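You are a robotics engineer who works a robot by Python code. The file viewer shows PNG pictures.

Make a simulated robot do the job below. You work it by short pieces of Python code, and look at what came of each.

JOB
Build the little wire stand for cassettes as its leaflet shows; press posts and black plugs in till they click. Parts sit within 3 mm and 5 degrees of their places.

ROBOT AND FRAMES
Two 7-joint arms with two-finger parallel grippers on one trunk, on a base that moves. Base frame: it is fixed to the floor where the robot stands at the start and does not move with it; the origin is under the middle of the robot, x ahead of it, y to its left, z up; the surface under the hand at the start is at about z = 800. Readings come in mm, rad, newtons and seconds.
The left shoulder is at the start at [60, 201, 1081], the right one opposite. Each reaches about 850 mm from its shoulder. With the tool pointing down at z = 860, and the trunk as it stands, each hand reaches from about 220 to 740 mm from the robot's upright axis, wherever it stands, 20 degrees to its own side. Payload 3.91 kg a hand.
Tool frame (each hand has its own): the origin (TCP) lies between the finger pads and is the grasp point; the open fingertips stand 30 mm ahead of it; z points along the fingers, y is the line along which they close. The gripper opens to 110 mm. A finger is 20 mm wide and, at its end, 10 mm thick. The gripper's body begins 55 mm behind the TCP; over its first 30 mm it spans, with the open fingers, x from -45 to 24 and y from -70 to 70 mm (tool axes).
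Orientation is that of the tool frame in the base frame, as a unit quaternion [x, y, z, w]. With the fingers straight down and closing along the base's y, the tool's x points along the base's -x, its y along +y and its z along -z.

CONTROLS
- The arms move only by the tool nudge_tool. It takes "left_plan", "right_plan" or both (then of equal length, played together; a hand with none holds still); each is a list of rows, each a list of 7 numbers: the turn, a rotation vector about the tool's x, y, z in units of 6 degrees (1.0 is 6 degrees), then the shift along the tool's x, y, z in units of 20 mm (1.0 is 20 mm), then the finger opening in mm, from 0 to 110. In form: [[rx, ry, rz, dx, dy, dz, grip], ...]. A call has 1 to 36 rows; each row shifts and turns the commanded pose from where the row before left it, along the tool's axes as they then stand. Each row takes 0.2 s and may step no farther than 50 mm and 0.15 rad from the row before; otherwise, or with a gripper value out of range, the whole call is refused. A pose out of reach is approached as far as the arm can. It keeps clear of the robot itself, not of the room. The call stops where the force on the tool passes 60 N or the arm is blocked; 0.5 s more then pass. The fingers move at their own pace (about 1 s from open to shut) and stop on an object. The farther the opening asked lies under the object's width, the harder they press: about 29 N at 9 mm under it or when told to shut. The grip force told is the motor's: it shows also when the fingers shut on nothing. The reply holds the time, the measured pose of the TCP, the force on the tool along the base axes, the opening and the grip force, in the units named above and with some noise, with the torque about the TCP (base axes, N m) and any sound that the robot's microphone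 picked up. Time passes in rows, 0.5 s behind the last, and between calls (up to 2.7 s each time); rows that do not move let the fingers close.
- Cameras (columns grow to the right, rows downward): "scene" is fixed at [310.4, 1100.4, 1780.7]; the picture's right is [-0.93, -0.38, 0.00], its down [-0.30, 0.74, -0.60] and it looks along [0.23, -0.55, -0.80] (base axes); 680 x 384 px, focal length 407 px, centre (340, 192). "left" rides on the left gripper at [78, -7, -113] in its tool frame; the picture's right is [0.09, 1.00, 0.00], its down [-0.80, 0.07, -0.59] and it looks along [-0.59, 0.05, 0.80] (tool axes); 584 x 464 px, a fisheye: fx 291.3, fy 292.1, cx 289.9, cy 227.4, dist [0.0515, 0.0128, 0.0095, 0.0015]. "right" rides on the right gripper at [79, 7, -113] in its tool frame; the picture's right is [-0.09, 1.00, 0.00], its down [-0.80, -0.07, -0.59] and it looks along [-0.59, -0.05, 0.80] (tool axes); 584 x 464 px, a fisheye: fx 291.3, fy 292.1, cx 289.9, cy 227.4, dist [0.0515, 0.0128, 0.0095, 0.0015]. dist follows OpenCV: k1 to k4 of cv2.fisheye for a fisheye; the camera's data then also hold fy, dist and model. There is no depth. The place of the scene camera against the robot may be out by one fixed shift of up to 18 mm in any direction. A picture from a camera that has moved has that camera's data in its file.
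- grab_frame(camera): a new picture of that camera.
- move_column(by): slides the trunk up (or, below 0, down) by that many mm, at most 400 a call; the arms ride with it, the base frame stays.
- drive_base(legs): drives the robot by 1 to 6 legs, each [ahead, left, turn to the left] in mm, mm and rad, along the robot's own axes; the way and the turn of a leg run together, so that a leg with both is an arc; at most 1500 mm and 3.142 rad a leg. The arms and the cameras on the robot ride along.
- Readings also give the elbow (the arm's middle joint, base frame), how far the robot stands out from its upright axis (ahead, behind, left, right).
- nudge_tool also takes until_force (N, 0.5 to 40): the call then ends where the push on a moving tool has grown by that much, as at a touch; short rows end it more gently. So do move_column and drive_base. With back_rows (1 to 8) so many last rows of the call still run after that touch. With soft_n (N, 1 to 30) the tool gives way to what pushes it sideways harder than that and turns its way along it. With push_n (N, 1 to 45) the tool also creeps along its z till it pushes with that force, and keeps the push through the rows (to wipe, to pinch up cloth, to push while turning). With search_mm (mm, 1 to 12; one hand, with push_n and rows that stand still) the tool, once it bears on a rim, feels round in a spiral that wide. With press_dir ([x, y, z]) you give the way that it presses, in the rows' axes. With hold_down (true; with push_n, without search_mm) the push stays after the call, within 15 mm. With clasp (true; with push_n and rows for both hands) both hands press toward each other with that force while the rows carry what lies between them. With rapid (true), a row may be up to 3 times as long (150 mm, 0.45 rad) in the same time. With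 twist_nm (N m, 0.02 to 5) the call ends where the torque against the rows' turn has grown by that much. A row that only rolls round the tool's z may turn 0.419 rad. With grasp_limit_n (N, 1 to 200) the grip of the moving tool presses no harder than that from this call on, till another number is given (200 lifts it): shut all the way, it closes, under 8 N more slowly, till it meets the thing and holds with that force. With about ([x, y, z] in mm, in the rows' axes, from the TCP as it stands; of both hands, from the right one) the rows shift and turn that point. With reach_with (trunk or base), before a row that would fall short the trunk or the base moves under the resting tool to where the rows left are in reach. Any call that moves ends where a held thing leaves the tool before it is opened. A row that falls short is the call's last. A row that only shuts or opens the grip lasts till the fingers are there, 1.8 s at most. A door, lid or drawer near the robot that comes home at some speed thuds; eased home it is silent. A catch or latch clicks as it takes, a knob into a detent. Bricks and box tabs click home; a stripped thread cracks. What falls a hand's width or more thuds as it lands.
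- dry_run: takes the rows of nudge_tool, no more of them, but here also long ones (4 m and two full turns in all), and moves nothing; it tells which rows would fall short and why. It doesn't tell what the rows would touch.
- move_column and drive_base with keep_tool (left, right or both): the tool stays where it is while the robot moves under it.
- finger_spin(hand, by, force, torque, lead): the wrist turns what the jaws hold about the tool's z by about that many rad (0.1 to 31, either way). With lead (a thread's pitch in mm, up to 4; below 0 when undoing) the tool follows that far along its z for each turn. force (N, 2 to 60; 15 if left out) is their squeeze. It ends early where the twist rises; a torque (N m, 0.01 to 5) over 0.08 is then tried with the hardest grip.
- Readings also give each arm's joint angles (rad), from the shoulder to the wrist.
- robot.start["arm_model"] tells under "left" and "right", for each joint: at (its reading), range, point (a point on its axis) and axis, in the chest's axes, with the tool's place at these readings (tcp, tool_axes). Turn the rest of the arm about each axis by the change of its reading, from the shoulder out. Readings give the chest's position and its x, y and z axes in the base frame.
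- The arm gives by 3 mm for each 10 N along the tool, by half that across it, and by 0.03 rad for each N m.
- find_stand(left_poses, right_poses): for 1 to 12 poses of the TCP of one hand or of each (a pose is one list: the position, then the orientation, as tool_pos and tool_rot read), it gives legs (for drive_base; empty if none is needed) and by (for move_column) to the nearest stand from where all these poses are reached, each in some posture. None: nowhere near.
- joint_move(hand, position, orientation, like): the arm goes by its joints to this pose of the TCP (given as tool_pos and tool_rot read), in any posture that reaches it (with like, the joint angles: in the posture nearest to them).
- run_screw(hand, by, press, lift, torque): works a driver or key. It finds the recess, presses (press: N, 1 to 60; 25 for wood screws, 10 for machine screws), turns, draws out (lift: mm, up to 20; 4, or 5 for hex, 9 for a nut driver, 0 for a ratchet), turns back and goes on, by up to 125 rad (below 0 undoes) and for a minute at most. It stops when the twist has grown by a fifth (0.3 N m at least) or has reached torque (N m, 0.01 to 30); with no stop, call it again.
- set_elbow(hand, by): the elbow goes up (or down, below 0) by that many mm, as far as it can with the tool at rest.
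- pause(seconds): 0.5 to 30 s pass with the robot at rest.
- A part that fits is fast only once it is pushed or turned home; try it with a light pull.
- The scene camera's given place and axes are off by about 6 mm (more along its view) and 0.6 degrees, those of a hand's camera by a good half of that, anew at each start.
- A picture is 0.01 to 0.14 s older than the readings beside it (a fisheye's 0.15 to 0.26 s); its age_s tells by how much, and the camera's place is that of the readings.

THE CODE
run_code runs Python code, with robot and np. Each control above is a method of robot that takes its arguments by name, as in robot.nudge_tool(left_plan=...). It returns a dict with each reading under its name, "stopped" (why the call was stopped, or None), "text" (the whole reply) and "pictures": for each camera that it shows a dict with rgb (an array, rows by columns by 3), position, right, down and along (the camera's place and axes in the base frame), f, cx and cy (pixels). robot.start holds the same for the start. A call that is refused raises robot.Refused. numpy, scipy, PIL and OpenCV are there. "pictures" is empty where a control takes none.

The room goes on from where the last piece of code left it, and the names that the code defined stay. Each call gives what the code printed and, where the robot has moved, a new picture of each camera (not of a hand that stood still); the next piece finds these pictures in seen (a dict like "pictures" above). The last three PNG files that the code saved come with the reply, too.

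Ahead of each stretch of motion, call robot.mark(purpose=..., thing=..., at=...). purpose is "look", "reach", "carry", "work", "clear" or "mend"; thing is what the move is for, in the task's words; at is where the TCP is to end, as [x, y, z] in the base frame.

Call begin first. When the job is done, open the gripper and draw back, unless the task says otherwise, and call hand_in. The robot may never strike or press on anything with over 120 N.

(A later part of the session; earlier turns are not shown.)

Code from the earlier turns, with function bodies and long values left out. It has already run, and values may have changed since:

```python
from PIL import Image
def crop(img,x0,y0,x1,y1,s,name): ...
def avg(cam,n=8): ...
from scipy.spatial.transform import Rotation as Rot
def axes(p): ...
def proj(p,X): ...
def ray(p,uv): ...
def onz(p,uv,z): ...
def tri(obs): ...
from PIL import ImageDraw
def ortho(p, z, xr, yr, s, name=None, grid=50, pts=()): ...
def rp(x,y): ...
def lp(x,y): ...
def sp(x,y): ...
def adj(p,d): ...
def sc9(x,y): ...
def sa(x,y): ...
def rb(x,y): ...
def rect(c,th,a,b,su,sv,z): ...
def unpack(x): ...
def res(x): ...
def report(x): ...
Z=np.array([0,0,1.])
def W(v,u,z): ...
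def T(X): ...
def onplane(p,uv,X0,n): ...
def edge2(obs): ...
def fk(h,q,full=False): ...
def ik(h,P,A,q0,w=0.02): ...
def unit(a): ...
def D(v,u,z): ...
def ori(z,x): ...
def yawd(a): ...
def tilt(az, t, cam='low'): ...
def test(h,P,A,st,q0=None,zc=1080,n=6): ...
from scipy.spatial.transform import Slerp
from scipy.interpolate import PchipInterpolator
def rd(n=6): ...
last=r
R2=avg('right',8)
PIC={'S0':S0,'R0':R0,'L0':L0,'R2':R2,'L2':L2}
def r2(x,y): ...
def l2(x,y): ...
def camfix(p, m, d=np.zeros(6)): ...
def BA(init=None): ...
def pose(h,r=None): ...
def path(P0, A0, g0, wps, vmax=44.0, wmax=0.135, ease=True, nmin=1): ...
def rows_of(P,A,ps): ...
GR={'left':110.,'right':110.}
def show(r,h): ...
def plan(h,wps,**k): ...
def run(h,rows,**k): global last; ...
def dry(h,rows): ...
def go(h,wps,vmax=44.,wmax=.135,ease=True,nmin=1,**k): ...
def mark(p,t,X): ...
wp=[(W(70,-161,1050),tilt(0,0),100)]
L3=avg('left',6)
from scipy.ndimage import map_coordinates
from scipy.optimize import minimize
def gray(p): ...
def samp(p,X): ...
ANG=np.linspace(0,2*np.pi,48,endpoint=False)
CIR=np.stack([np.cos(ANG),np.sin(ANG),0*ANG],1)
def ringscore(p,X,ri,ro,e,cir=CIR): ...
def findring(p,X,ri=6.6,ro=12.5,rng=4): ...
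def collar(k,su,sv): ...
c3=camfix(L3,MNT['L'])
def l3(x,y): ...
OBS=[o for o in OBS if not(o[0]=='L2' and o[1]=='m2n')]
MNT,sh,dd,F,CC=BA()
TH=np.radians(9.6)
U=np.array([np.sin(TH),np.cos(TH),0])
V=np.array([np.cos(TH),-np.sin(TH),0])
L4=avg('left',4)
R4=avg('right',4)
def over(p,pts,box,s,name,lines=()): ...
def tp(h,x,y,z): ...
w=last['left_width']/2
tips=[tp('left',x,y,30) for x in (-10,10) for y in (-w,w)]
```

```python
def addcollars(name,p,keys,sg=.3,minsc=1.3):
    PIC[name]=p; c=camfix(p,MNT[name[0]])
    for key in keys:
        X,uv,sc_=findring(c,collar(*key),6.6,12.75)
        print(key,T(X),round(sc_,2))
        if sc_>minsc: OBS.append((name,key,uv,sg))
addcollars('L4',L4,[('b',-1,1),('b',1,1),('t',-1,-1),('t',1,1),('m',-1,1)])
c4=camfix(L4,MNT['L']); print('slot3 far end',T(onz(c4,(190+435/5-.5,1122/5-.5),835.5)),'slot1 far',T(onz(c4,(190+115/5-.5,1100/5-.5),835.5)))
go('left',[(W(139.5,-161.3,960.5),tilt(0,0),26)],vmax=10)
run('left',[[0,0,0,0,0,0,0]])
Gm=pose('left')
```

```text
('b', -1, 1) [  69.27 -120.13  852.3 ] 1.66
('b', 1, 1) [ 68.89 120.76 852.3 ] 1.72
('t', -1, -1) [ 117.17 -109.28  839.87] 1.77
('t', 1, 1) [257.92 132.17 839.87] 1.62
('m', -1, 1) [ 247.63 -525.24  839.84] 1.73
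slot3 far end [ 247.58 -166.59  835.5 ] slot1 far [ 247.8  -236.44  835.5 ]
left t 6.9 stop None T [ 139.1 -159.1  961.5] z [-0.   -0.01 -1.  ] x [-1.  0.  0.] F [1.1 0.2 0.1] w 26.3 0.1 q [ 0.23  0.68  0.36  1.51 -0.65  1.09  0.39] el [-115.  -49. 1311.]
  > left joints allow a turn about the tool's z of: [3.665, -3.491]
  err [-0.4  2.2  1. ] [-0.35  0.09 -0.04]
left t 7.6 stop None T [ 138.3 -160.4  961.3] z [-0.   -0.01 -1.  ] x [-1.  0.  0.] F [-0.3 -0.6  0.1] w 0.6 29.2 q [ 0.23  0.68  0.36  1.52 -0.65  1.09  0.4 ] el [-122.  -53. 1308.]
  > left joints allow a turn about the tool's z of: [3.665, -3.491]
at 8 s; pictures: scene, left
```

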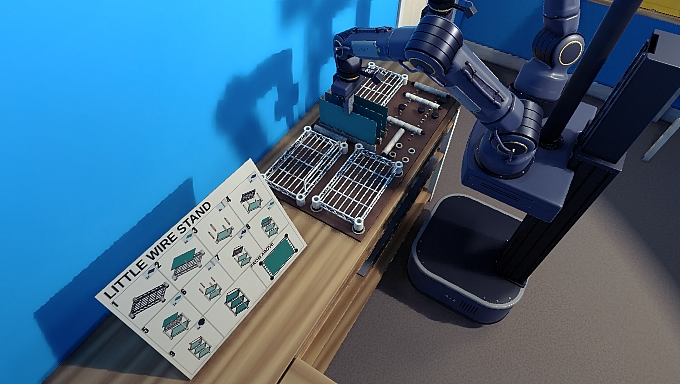

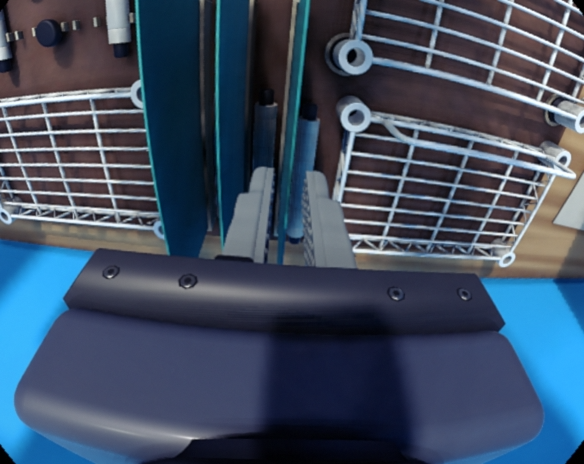

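```python
L5=avg('left',2); crop(L5['rgb'],220,120,360,270,6,'a.png')
def mat_pose(side,th,vf,zf,xoff,znear,Wm=128.,u0=0.):
    # tool pose with the mat tilted th deg, its far edge (mid-thickness) at (vf,u0,zf)
    t=np.radians(th); z=V*np.cos(t)-Z*np.sin(t); A=ori(z,side*U)
    return W(vf,u0,zf)-A@np.array([xoff,0,znear+Wm]),A
def matpts(P,A,xoff,znear):
    xs,zs=np.meshgrid(np.linspace(-103.5,103.5,15),np.linspace(0,128,9))
    return np.array([T(P+A@np.array([xoff+x,0,znear+z])) for x,z in zip(xs.ravel(),zs.ravel())])
def boxd(Q,lo,hi): return np.linalg.norm(np.maximum(np.maximum(np.array(lo)-Q,Q-np.array(hi)),0),axis=1).min()
P,A=pose('left')
for side in (1,-1):
    Pe,Ae=mat_pose(side,25,58,862,-1.2,22)
    sl=Slerp([0,1],Rot.from_matrix([A,Ae]))
    wp=[(P+Z*45,A,0),(W(110,-135,1050),sl(.1).as_matrix(),0),(W(10,-40,1030),sl(.55).as_matrix(),0),(Pe+Z*25,sl(.95).as_matrix(),0),(Pe,Ae,0)]
    ps=path(P,A,0,wp); dry('left',rows_of(P,A,ps))
    for p_,a_,g in ps:
        Q=matpts(p_,a_,-1.2,22); print(T(p_).round(0),'zmin',Q[:,2].min().round(0),'mats',boxd(Q,[36,-237,800],[243,-197,940]).round(0),'rail',boxd(Q,[114,-95,800],[122,115,890]).round(0),'base',boxd(Q,[-83,-133,800],[83,133,853]).round(0))
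```

```text
dry 16 every row is in reach
[ 138. -160.  988.] zmin 837.0 mats 36.0 rail 66.0 base 28.0
[ 131. -154. 1028.] zmin 875.0 mats 40.0 rail 54.0 base 25.0
[ 108. -133. 1050.] zmin 892.0 mats 57.0 rail 27.0 base 39.0
[  91. -116. 1049.] zmin 889.0 mats 70.0 rail 13.0 base 36.0
[  74.  -99. 1047.] zmin 886.0 mats 82.0 rail 15.0 base 33.0
[  59.  -83. 1044.] zmin 885.0 mats 92.0 rail 17.0 base 32.0
[  43.  -67. 1040.] zmin 884.0 mats 100.0 rail 20.0 base 31.0
[  28.  -53. 1036.] zmin 885.0 mats 106.0 rail 23.0 base 32.0
[  12.  -42. 1031.] zmin 887.0 mats 108.0 rail 26.0 base 34.0
[  -5.  -31. 1024.] zmin 890.0 mats 109.0 rail 31.0 base 37.0
[ -26.  -21. 1015.] zmin 891.0 mats 109.0 rail 34.0 base 38.0
[ -46.  -12. 1002.] zmin 890.0 mats 107.0 rail 36.0 base 37.0
[-64.  -4. 985.] zmin 887.0 mats 104.0 rail 39.0 base 34.0
[-75.   0. 966.] zmin 882.0 mats 103.0 rail 46.0 base 29.0
[-78.   1. 941.] zmin 872.0 mats 97.0 rail 54.0 base 19.0
[-78.   1. 925.] zmin 862.0 mats 94.0 rail 56.0 base 9.0
dry 16 every row is in reach
[ 138. -160.  988.] zmin 837.0 mats 36.0 rail 66.0 base 28.0
[ 131. -154. 1028.] zmin 875.0 mats 32.0 rail 65.0 base 38.0
[ 108. -134. 1050.] zmin 893.0 mats 37.0 rail 53.0 base 49.0
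[  91. -116. 1049.] zmin 889.0 mats 37.0 rail 42.0 base 46.0
[  74.  -99. 1047.] zmin 887.0 mats 39.0 rail 31.0 base 43.0
[  59.  -82. 1044.] zmin 885.0 mats 40.0 rail 23.0 base 41.0
[  43.  -67. 1040.] zmin 885.0 mats 41.0 rail 21.0 base 39.0
[  28.  -53. 1036.] zmin 886.0 mats 43.0 rail 24.0 base 38.0
[  12.  -42. 1031.] zmin 888.0 mats 45.0 rail 27.0 base 39.0
[  -5.  -32. 1024.] zmin 891.0 mats 49.0 rail 31.0 base 41.0
[ -26.  -22. 1015.] zmin 891.0 mats 55.0 rail 34.0 base 39.0
[ -46.  -13. 1002.] zmin 890.0 mats 63.0 rail 36.0 base 37.0
[-64.  -6. 985.] zmin 887.0 mats 72.0 rail 38.0 base 34.0
[-75.  -2. 966.] zmin 882.0 mats 81.0 rail 46.0 base 29.0
[-78.  -1. 941.] zmin 872.0 mats 90.0 rail 54.0 base 19.0
[-78.  -1. 925.] zmin 862.0 mats 94.0 rail 56.0 base 9.0
at 8 s; pictures: scene, a.png
```

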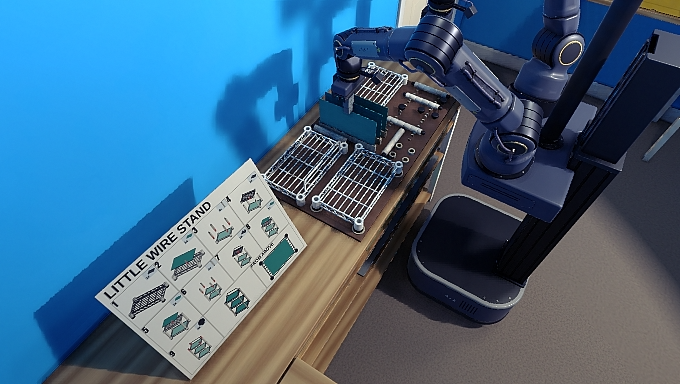

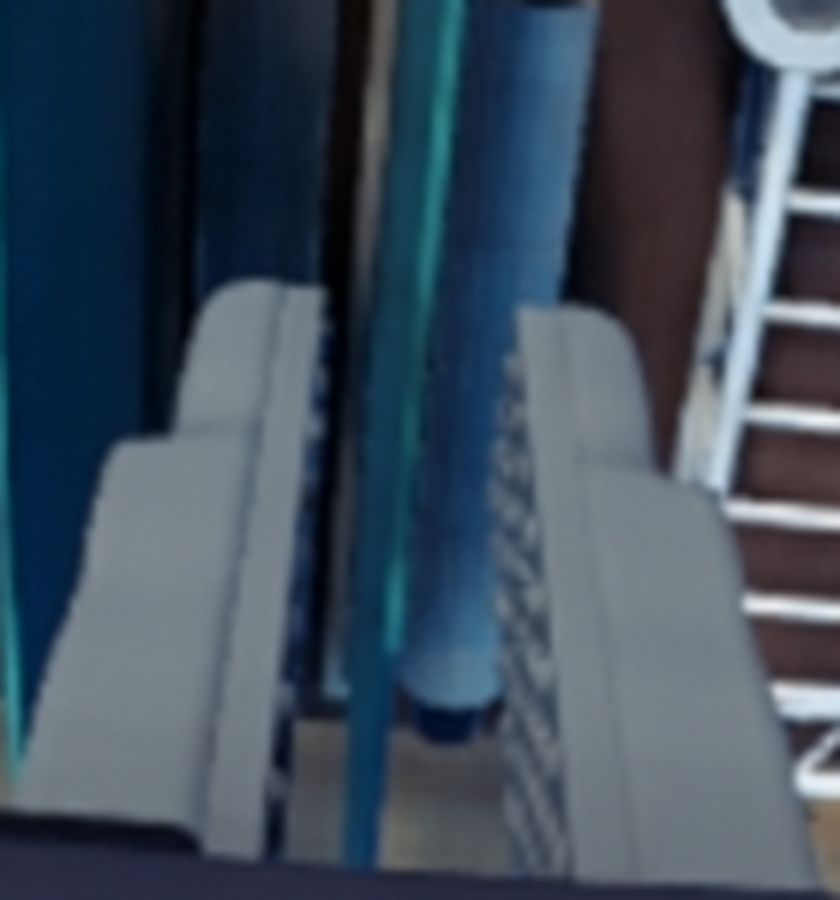

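```python
mark('carry','mat',Pe)
go('left',wp)
L6=avg('left',4); R6=avg('right',4)
def matline(h,xoff,znear,Wm=128,Lm=207):
    c=[(-Lm/2,0),(Lm/2,0),(Lm/2,Wm),(-Lm/2,Wm),(-Lm/2,0)]; out=[]
    for a,b in zip(c[:-1],c[1:]):
        for t in np.linspace(0,1,12): out.append(tp(h,xoff+a[0]+(b[0]-a[0])*t,0,znear+a[1]+(b[1]-a[1])*t))
    return out
cb=[collar('b',a,b) for a in (-1,1) for b in (-1,1)]
over(camfix(R6,MNT['R']),cb,(424,20,584,190),7,'a.png',[matline('left',-1.2,22)])
over(camfix(L6,MNT['L']),cb,(180,0,420,270),5,'b.png')
```

```text
left t 11.3 stop None T [-79.    0.8 924.9] z [ 0.91  0.   -0.42] x [ 0. -1. -0.] F [ 0.7  0.2 -1.1] w 0.5 29.0 q [ 1.26  0.44 -0.01  2.5   1.95  1.09 -1.76] el [-282.   44. 1321.]
  > left joints allow a turn about the tool's z of: [1.222, -4.887]
  err [-1.   2.  -0.5] [ 0.2  -0.13  0.1 ]
at 11 s; pictures: scene, left, a.png, b.png
```

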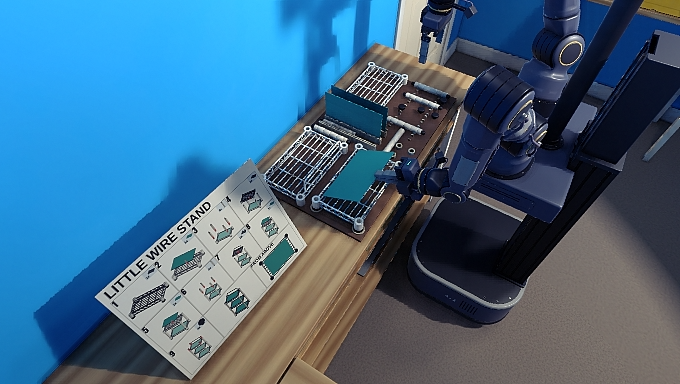

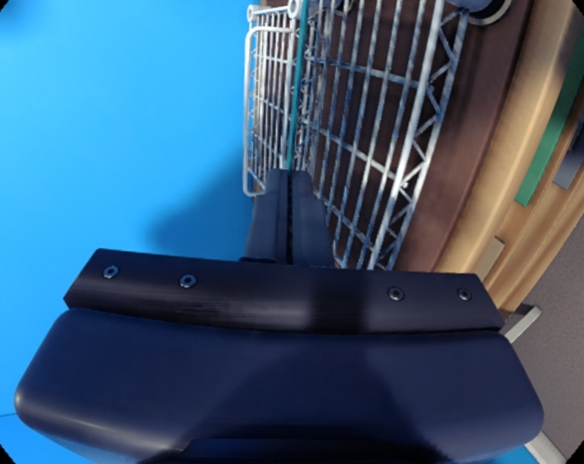

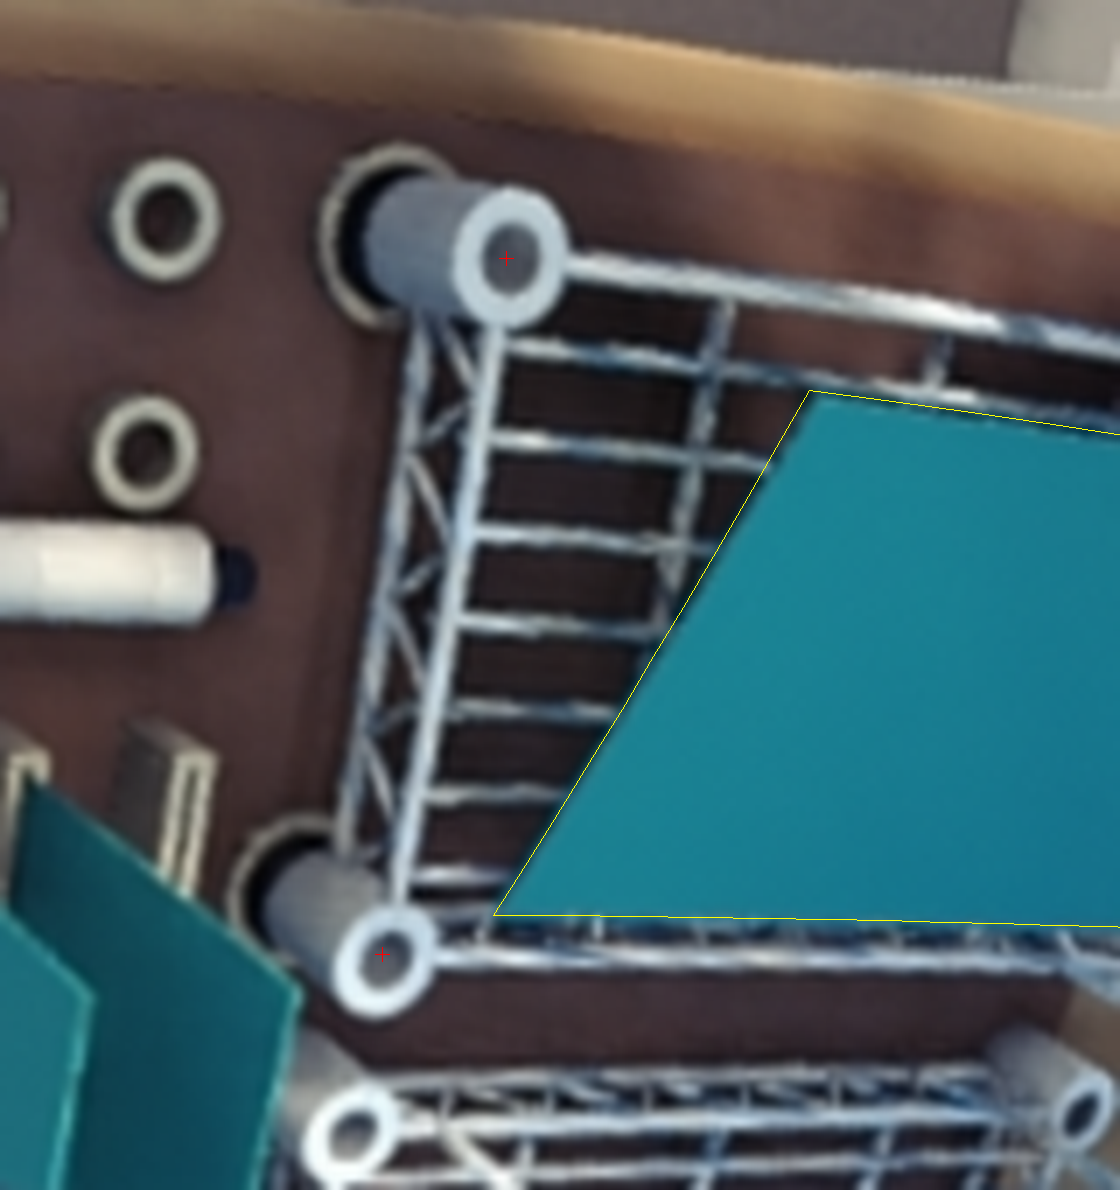

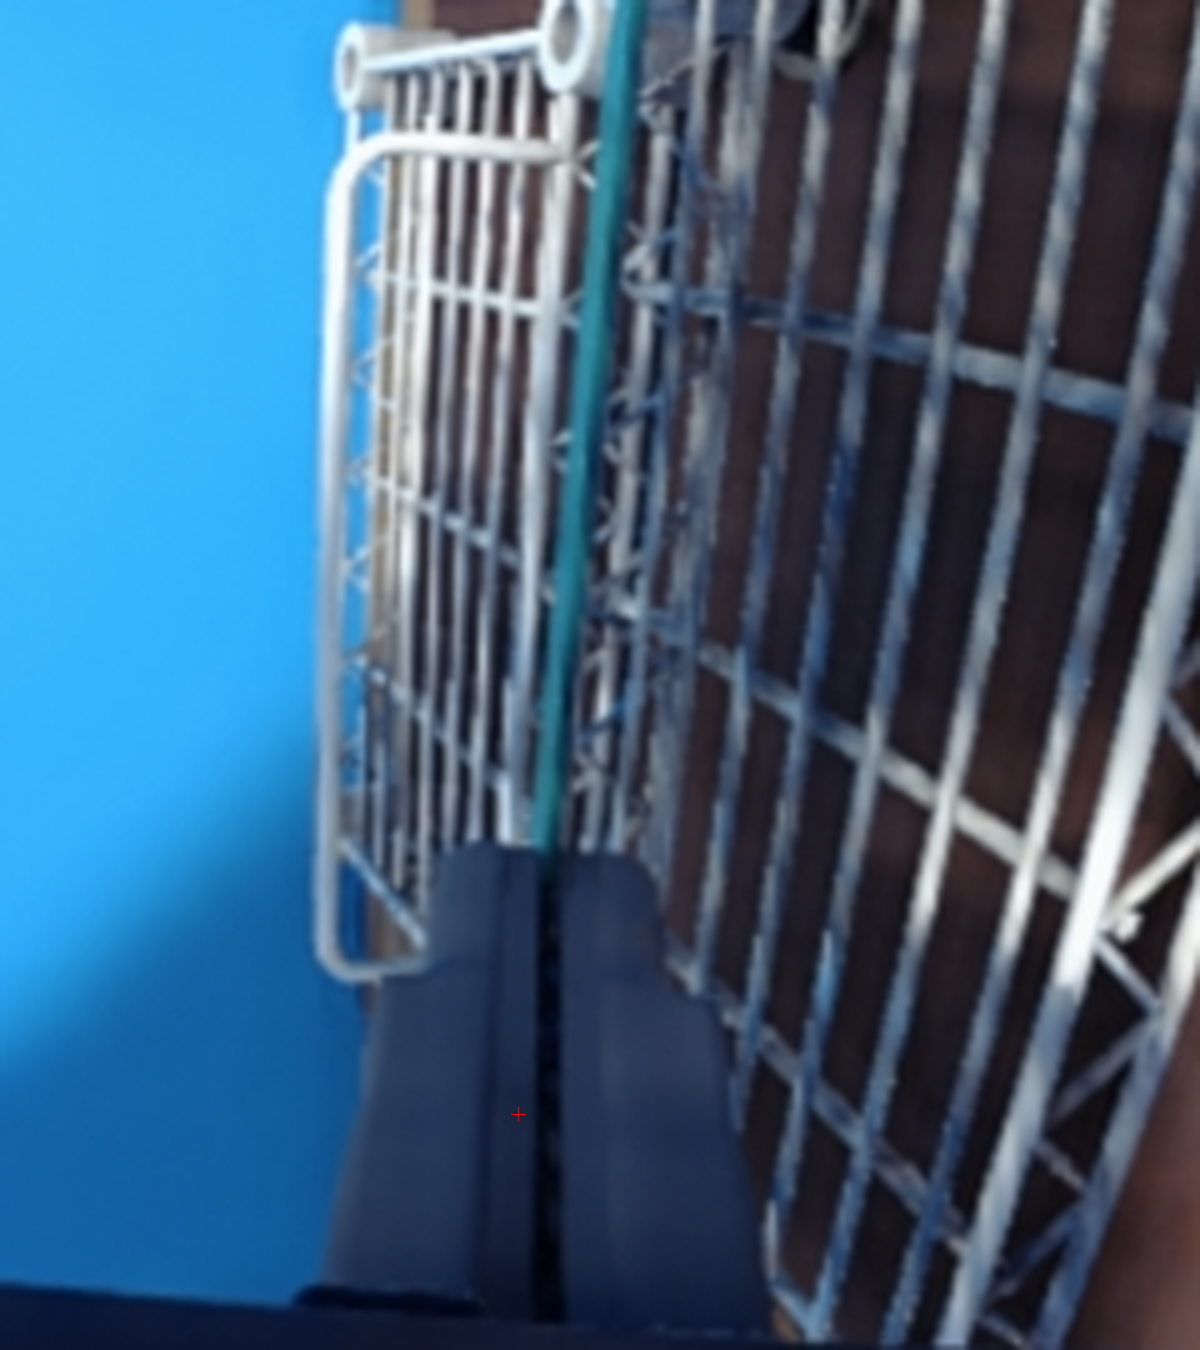

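```python
c6=camfix(L6,MNT['L'])
def l6(x,y): return (180+x/5-.5,y/5-.5)
print(proj(c6,collar('t',-1,1))-l6(349,68), proj(c6,collar('t',-1,-1))-l6(566,36))
for v,q in [(54,(676,300)),(36,(727,312)),(18,(792,325)),(0,(863,342)),(-18,(944,362)),(-36,(1034,383)),(-54,(1136,410))]:
    print(v,T(onplane(c6,l6(*q),W(v,0,0),V)))
print('rim',T(onplane(c6,l6(1100,890),W(-70,0,0),V)),T(onplane(c6,l6(1190,500),W(-70,0,0),V)))
print('cross',T(onplane(c6,l6(1000,835),W(0,0,0),U)),T(onplane(c6,l6(990,371),W(0,-60,0),U)))
c3=CC['L3']
print([T(onz(c3,l3(*q),844.5)).round(1) for q in [(890,28),(882,90),(871,152),(860,211),(850,269),(840,322)]])
print('rail',T(onplane(c6,l6(331,500),W(117.8,0,0),V)))
cR=camfix(R6,MNT['R']); P,A=pose('left')
for q in [(818,397),(496,913)]:
    X=onplane(cR,(424+q[0]/7-.5,20+q[1]/7-.5),P,A[:,1]); print('corner in tool',A.T@(X-P),T(X))
print(proj(cR,collar('b',-1,-1))-(424+511/7-.5,20+257/7-.5),proj(cR,collar('b',-1,1))-(424+385/7-.5,20+960/7-.5))
S6=avg('scene',6); over(camfix(S6,MNT['S']),cb,(300,135,420,245),10,'a.png',[matline('left',-1.2,22)])
```

```text
[1.67 0.1 ] [1.13 0.99]
54 [ 54.   -61.92 845.36]
36 [ 36.   -62.01 845.92]
18 [ 18.   -62.4  845.16]
0 [  0.   -62.57 844.76]
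-18 [-18.   -62.84 844.27]
-36 [-36.   -63.5  844.22]
-54 [-54.   -64.05 844.28]
rim [-70.    -8.98 846.87] [-70.   -57.22 849.88]
cross [-37.89  -0.   833.51] [  5.64 -60.   815.07]
[array([-35.5, -61.6, 844.5]), array([-17.5, -60.6, 844.5]), array([  0.9, -60.4, 844.5]), array([ 18.7, -60.2, 844.5]), array([ 36.6, -59.6, 844.5]), array([ 53.4, -59.3, 844.5])]
rail [117.8  -12.39 885.54]
corner in tool [99.79 -0.   23.07] [-57.87 -98.87 914.86]
corner in tool [102.07  -0.   149.26] [  56.62 -100.76  861.78]
[-0.63  0.25] [-0.38 -0.75]
at 11 s; pictures: a.png
```

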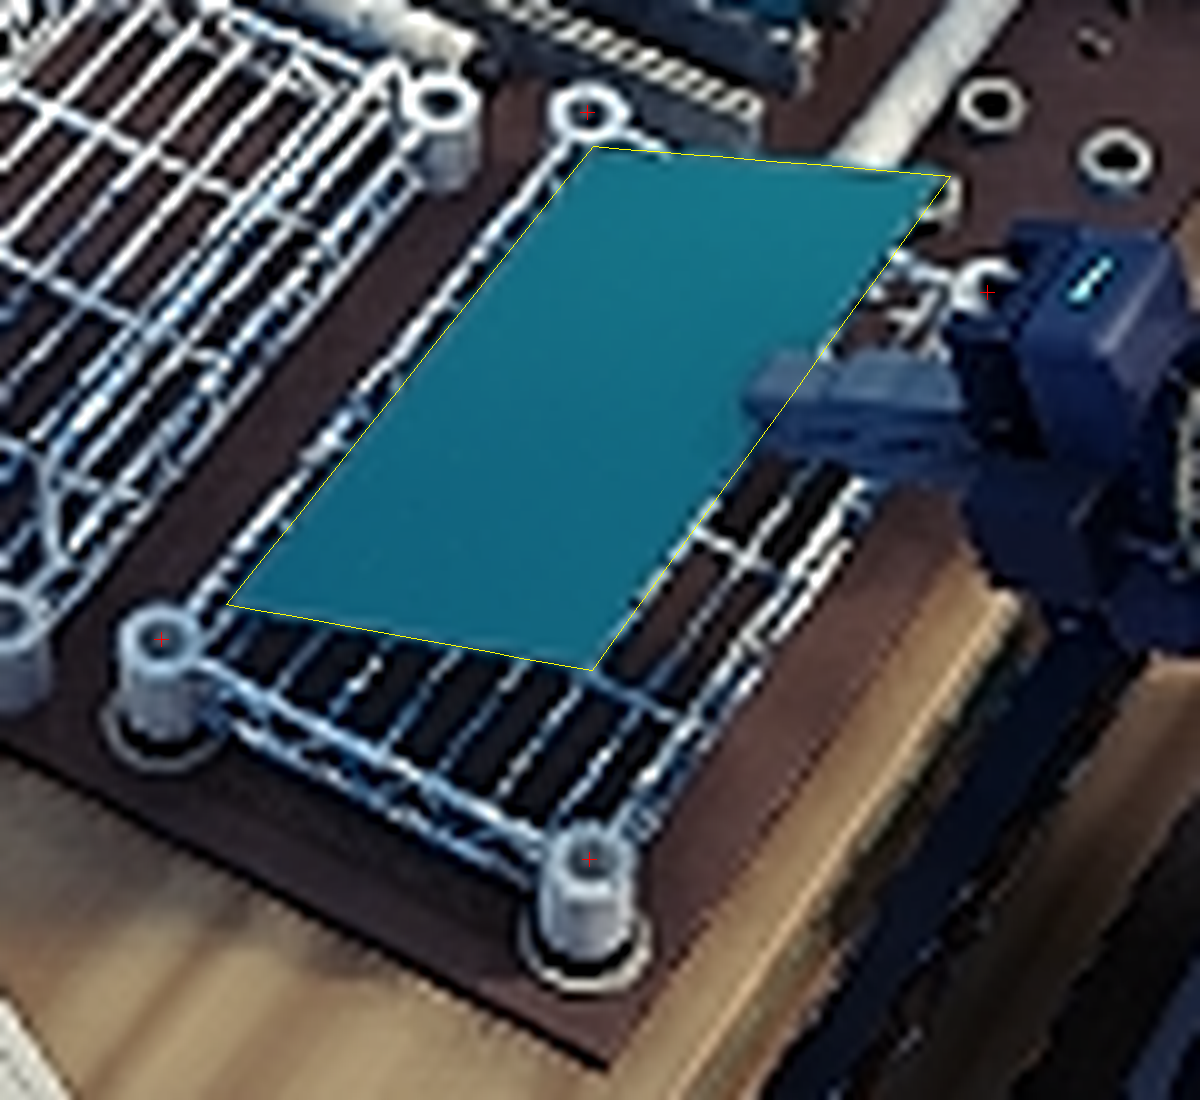

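```python
XO,ZN,WM=-1.2,22.7,126.6
Pa,Aa=mat_pose(-1,25,63.3,845.0,XO,ZN,WM)
mark('carry','mat',Pa)
go('left',[(Pa,Aa,0)],vmax=9)
def Eedge(th,zd,vc=0):
    t=np.radians(th)
    if th>=18: return np.array([vc+63.3-126.6*np.cos(t),zd-2.7+126.6*np.sin(t)])
    return np.array([vc+54-116.8*np.cos(t),zd+116.8*np.sin(t)])
def under(th,pitch,zd,w=20,dv=0,dz=0,u0=0,depth=6.8):
    t=np.radians(pitch); A=ori(V*np.cos(t)-Z*np.sin(t),-U); e=Eedge(th,zd)
    return W(e[0]+dv,u0,e[1]+dz)-A@np.array([XO,w/2,30-depth]),A,w
print(T(under(21,25,846)[0]),T(under(15,39,846)[0]),T(under(10,50,846)[0]))
```

```text
left t 13.2 stop None T [-71.3  -3.1 908.2] z [ 0.91 -0.   -0.42] x [-0. -1. -0.] F [1.1 0.4 0.3] w 0.5 28.8 q [ 1.24  0.53 -0.    2.47  2.    1.1  -1.82] el [-269.   64. 1302.]
  > left joints allow a turn about the tool's z of: [1.222, -5.934]
  err [ 0.7 -1.9  0.1] [ 0.12 -0.11 -0.24]
[-71.69  -1.2  907.54] [-70.56  -1.2  898.6 ] [-68.28  -1.2  890.48]
at 13 s; pictures: scene, left
```

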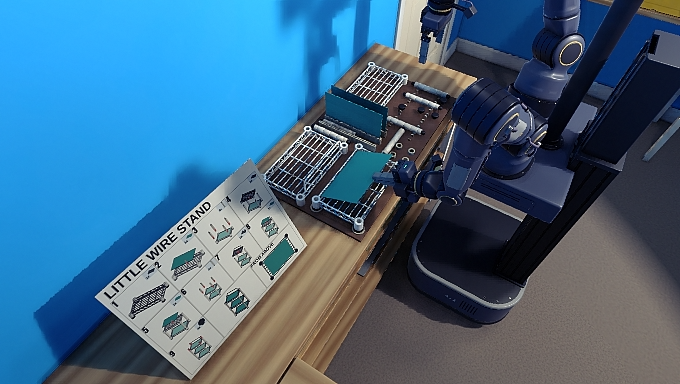

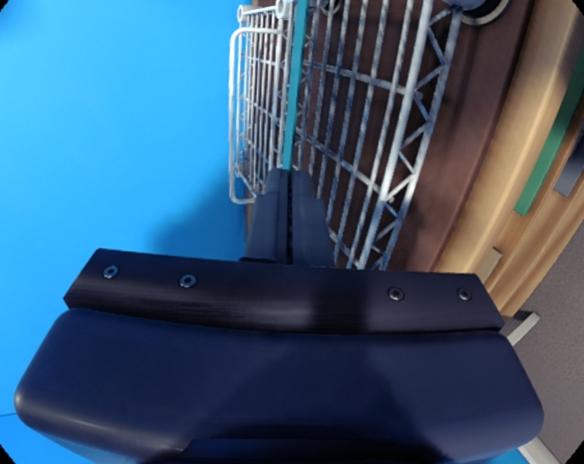

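```python
R7=avg('right',4); cR=dict(CC['R2']); cR['rgb']=R7['rgb']; cR.pop('g',None)
print(R7['position'],R6['position'],R2['position'])
def edgefit(p,X0,X1,n,chan,rng=5,N=25,t0=.1,t1=.9):
    # offset (mm, along n) of the strongest falling edge of chan along the segment
    out=[]; s_=np.arange(-rng,rng+.01,.1)
    for t in np.linspace(t0,t1,N):
        X=X0+(X1-X0)*t+s_[:,None]*n; uv=proj(p,X); f=map_coordinates(chan,[uv[:,1],uv[:,0]],order=3)
        g=-np.gradient(f); i=g.argmax(); out.append(s_[i])
    return np.array(out)
def teal(p):
    a=p['rgb'].astype(float); return (a[...,1]+a[...,2])/2-a[...,0]
ch=teal(cR); P,A=pose('left')
print('right edge',np.median(edgefit(cR,tp('left',XO+103,-1,ZN),tp('left',XO+103,-1,ZN+WM),A[:,0],ch)))
print('near edge',np.median(edgefit(cR,tp('left',XO+103,-1,ZN),tp('left',XO+50,-1,ZN),-A[:,2],ch)))
print('far edge',np.median(edgefit(cR,tp('left',XO+103,-1,ZN+WM),tp('left',XO,-1,ZN+WM),A[:,2],ch)))
for key in [('b',-1,-1),('b',-1,1),('t',-1,-1)]: print(T(findring(cR,collar(*key),6.6,12.75)[0]))
over(cR,cb,(424,20,584,190),7,'a.png',[matline('left',XO,ZN,WM,206)])
S7=avg('scene',6); cS=camfix(S7,MNT['S']); ch=teal(cS)
print('scene right',np.median(edgefit(cS,tp('left',XO+103,-1,ZN),tp('left',XO+103,-1,ZN+WM),A[:,0],ch,8)),'left',np.median(edgefit(cS,tp('left',XO-103,-1,ZN),tp('left',XO-103,-1,ZN+WM),-A[:,0],ch,8)))
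```

```text
[ 379.2   25.4 1208. ] [ 379.    25.1 1208.2] [ 380.7   25.9 1207.1]
right edge -0.9000000000000146
near edge 0.7999999999999794
far edge 3.5999999999999694
[ -70.72 -119.81  852.3 ]
[  70.11 -119.91  852.3 ]
[ 118.07 -108.91  839.87]
scene right 1.299999999999967 left 1.8999999999999648
at 13 s; pictures: a.png
```

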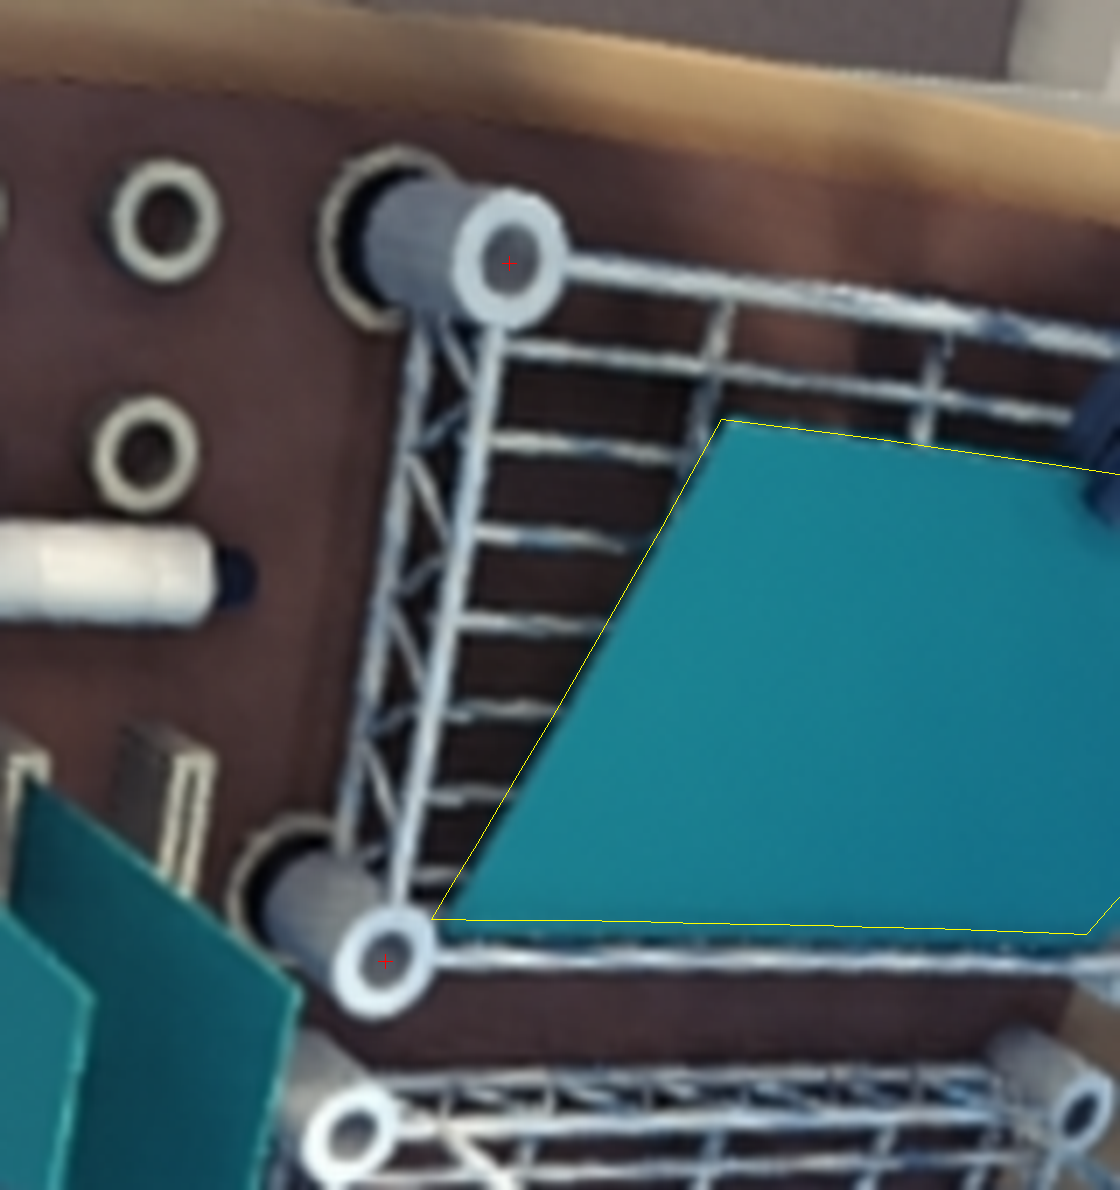

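```python
P,A=pose('left')
wp=[under(15,39,846,dv=-.7,u0=-1.3),under(10,50,846,dv=-1.2,u0=-1.2)]
rows=[[0,0,0,0,0,0,20]]+rows_of(P,A,path(P,A,20,wp,vmax=15,wmax=.1))
dry('left',rows)
run('left',rows)
R8=avg('right',4); L8=avg('left',2); cR['rgb']=R8['rgb']; cR.pop('g',None)
over(cR,cb,(424,20,584,190),7,'a.png',[[W(a,b,848) for a,b in [(-64.2,0),(-64.2,-50),(-64.2,-103.3),(0,-103.3),(64.2,-103.3),(64.2,-50),(64.2,0)]]])
crop(L8['rgb'],200,0,440,270,4,'b.png')
```

```text
dry 7 every row is in reach
left t 15.4 stop None T [-69.5  -2.3 889.8] z [ 0.64 -0.   -0.77] x [ 0.01 -1.    0.01] F [-0.5 -0.2 -0.7] w 20.4 0.1 q [ 1.    0.31  0.02  2.44  2.16  0.48 -1.61] el [-270.    1. 1352.]
  > left joints allow a turn about the tool's z of: [1.571, -5.411]
at 15 s; pictures: scene, left, a.png, b.png
```

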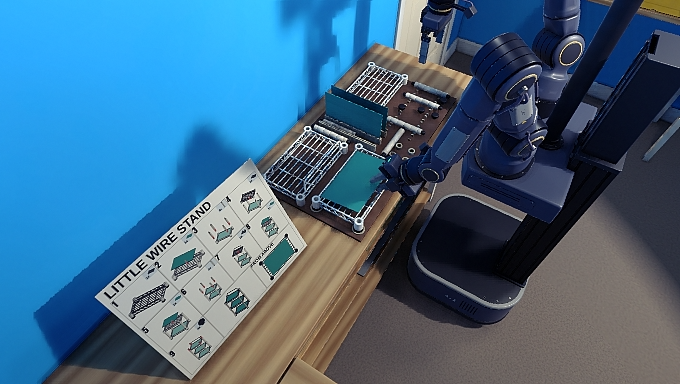

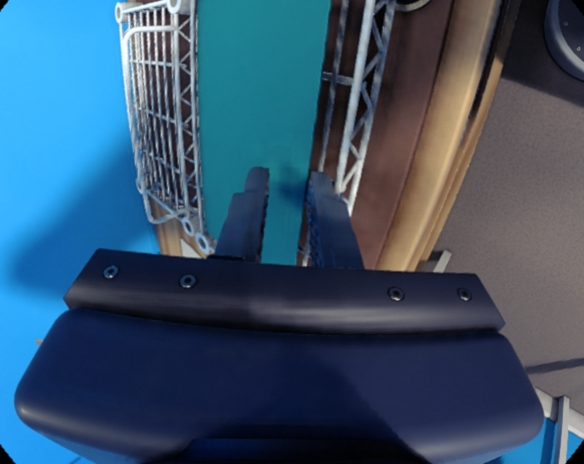

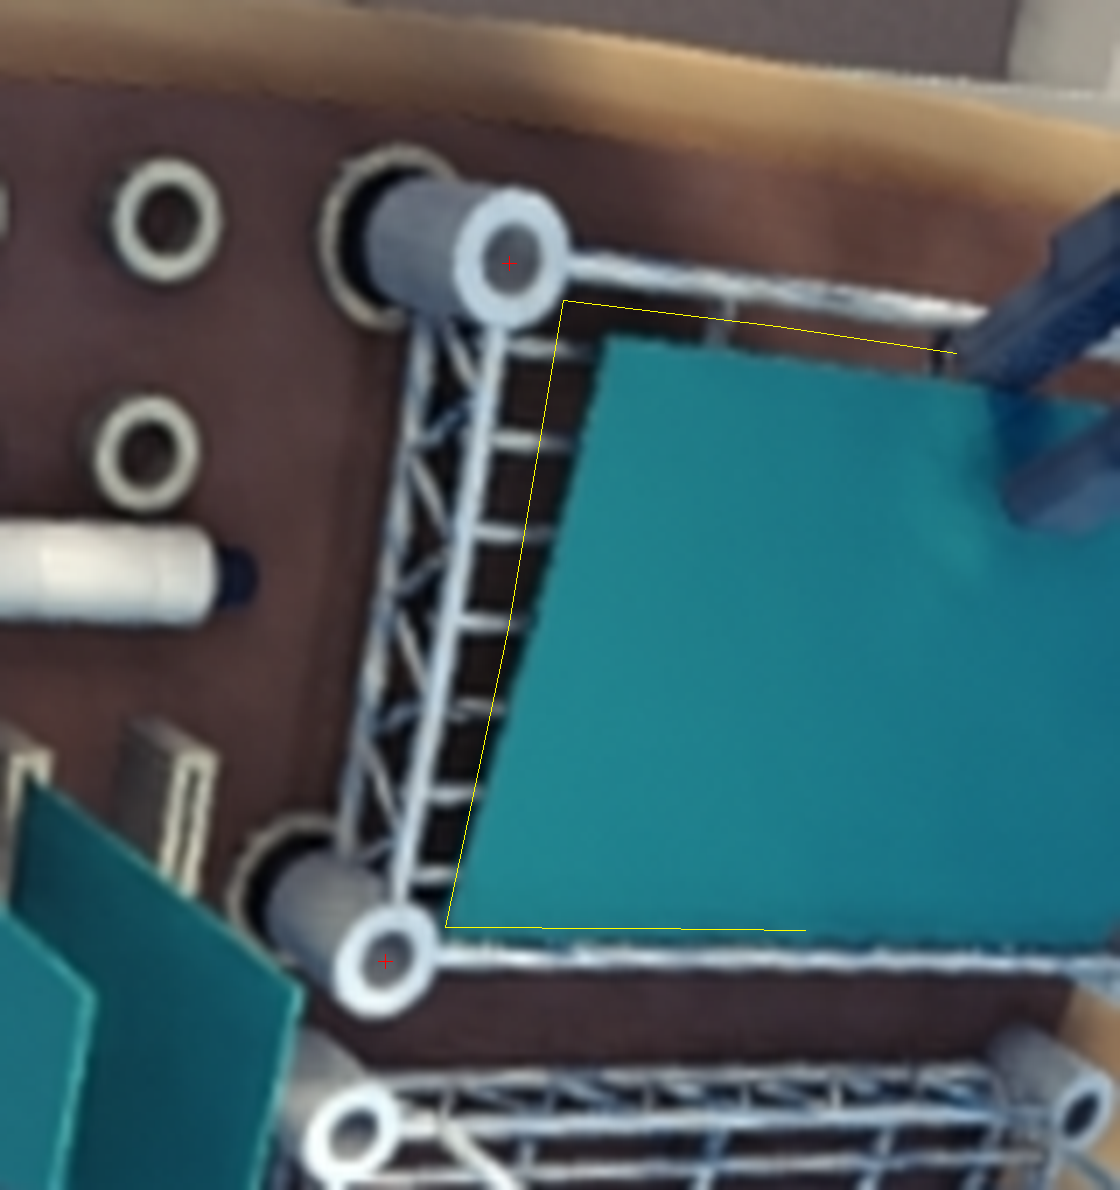

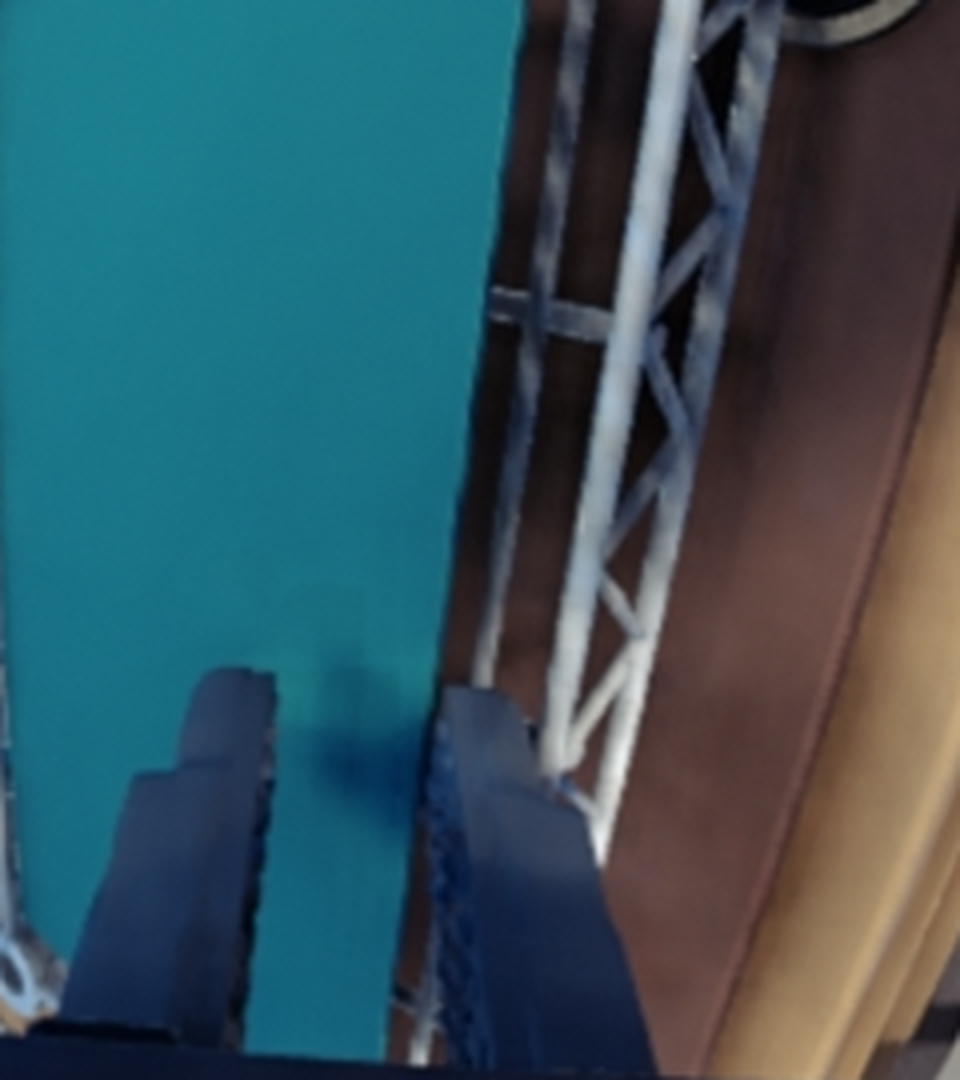

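```python
c8=camfix(L8,MNT['L'])
def r7(x,y): return (424+x/7-.5,20+y/7-.5)
e=edge2([(cR,r7(760,350)),(c8,(200+480/4-.5,380/4-.5))]); print('near edge v,z',e)
print('near corner',T(onz(cR,r7(608,336),e[1])),'far corner',T(onz(cR,r7(447,935),847)), 'far edge', T(onz(cR,r7(800,943),847)))
P,A=pose('left'); print('tip',T(tp('left',0,10.2,30)), 'edge in tool',A.T@(W(e[0],0,e[1])-P))
crop(L8['rgb'],170,0,260,270,5,'a.png')
```

```text
near edge v,z [-60.98 868.33]
near corner [ -60.16 -107.97  868.33] far corner [  66.41 -101.68  847.  ] far edge [ 67.8    0.72 847.  ]
tip [-57.98  -2.51 860.29] edge in tool [-2.46  7.28 21.91]
at 15 s; pictures: a.png
```

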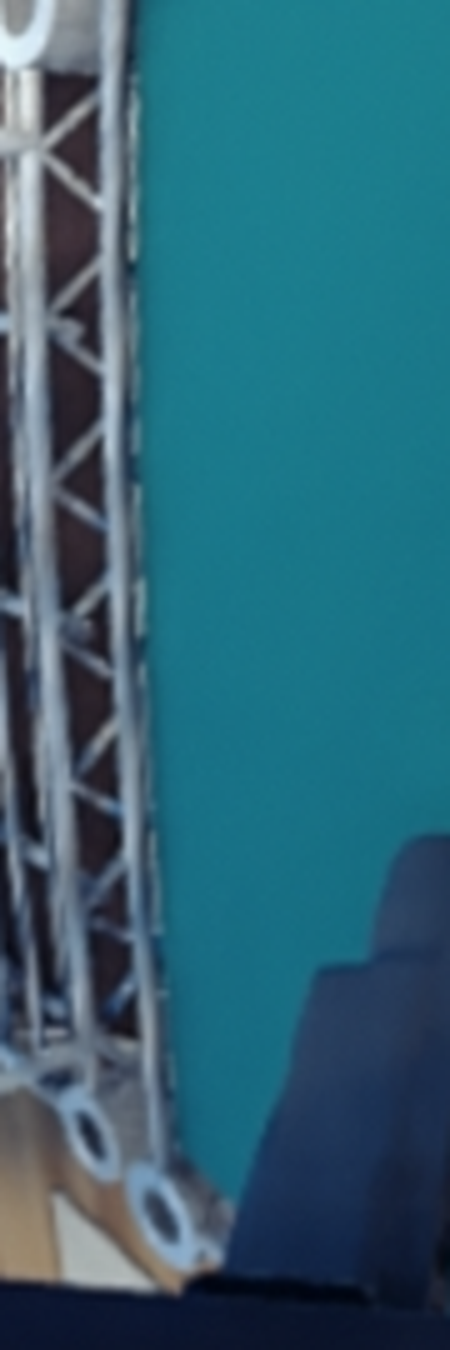

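```python
P,A=pose('left')
mark('clear','mat',P+D(-14,0,8))
go('left',[(P+D(-8,0,1.5),A,20),(P+D(-14,0,8),A,20)],vmax=8)
R9=avg('right',4); L9=avg('left',4); cR['rgb']=R9['rgb']; cR.pop('g',None)
def matrect(z,hw=65,hl=104,c=(0,0)):
    cs=[(-hw,-hl),(-hw,hl),(hw,hl),(hw,-hl),(-hw,-hl)]
    return [W(c[0]+a[0]+(b[0]-a[0])*t,c[1]+a[1]+(b[1]-a[1])*t,z) for a,b in zip(cs[:-1],cs[1:]) for t in np.linspace(0,1,12)]
over(cR,cb,(424,20,584,190),7,'a.png',[matrect(848)])
over(camfix(L9,MNT['L']),cb,(170,0,400,270),4.5,'b.png',[matrect(848)])
```

```text
left t 16.5 stop None T [-83.1  -3.3 898.3] z [ 0.65 -0.   -0.76] x [ 0.01 -1.    0.01] F [ 0.1  0.6 -0.8] w 20.4 0.1 q [ 1.04  0.26  0.02  2.46  2.07  0.48 -1.55] el [-281.   -5. 1363.]
  > left joints allow a turn about the tool's z of: [1.571, -5.411]
  err [ 0.4 -1.   0.5] [ 0.08 -0.07  0.03]
at 17 s; pictures: scene, left, a.png, b.png
```

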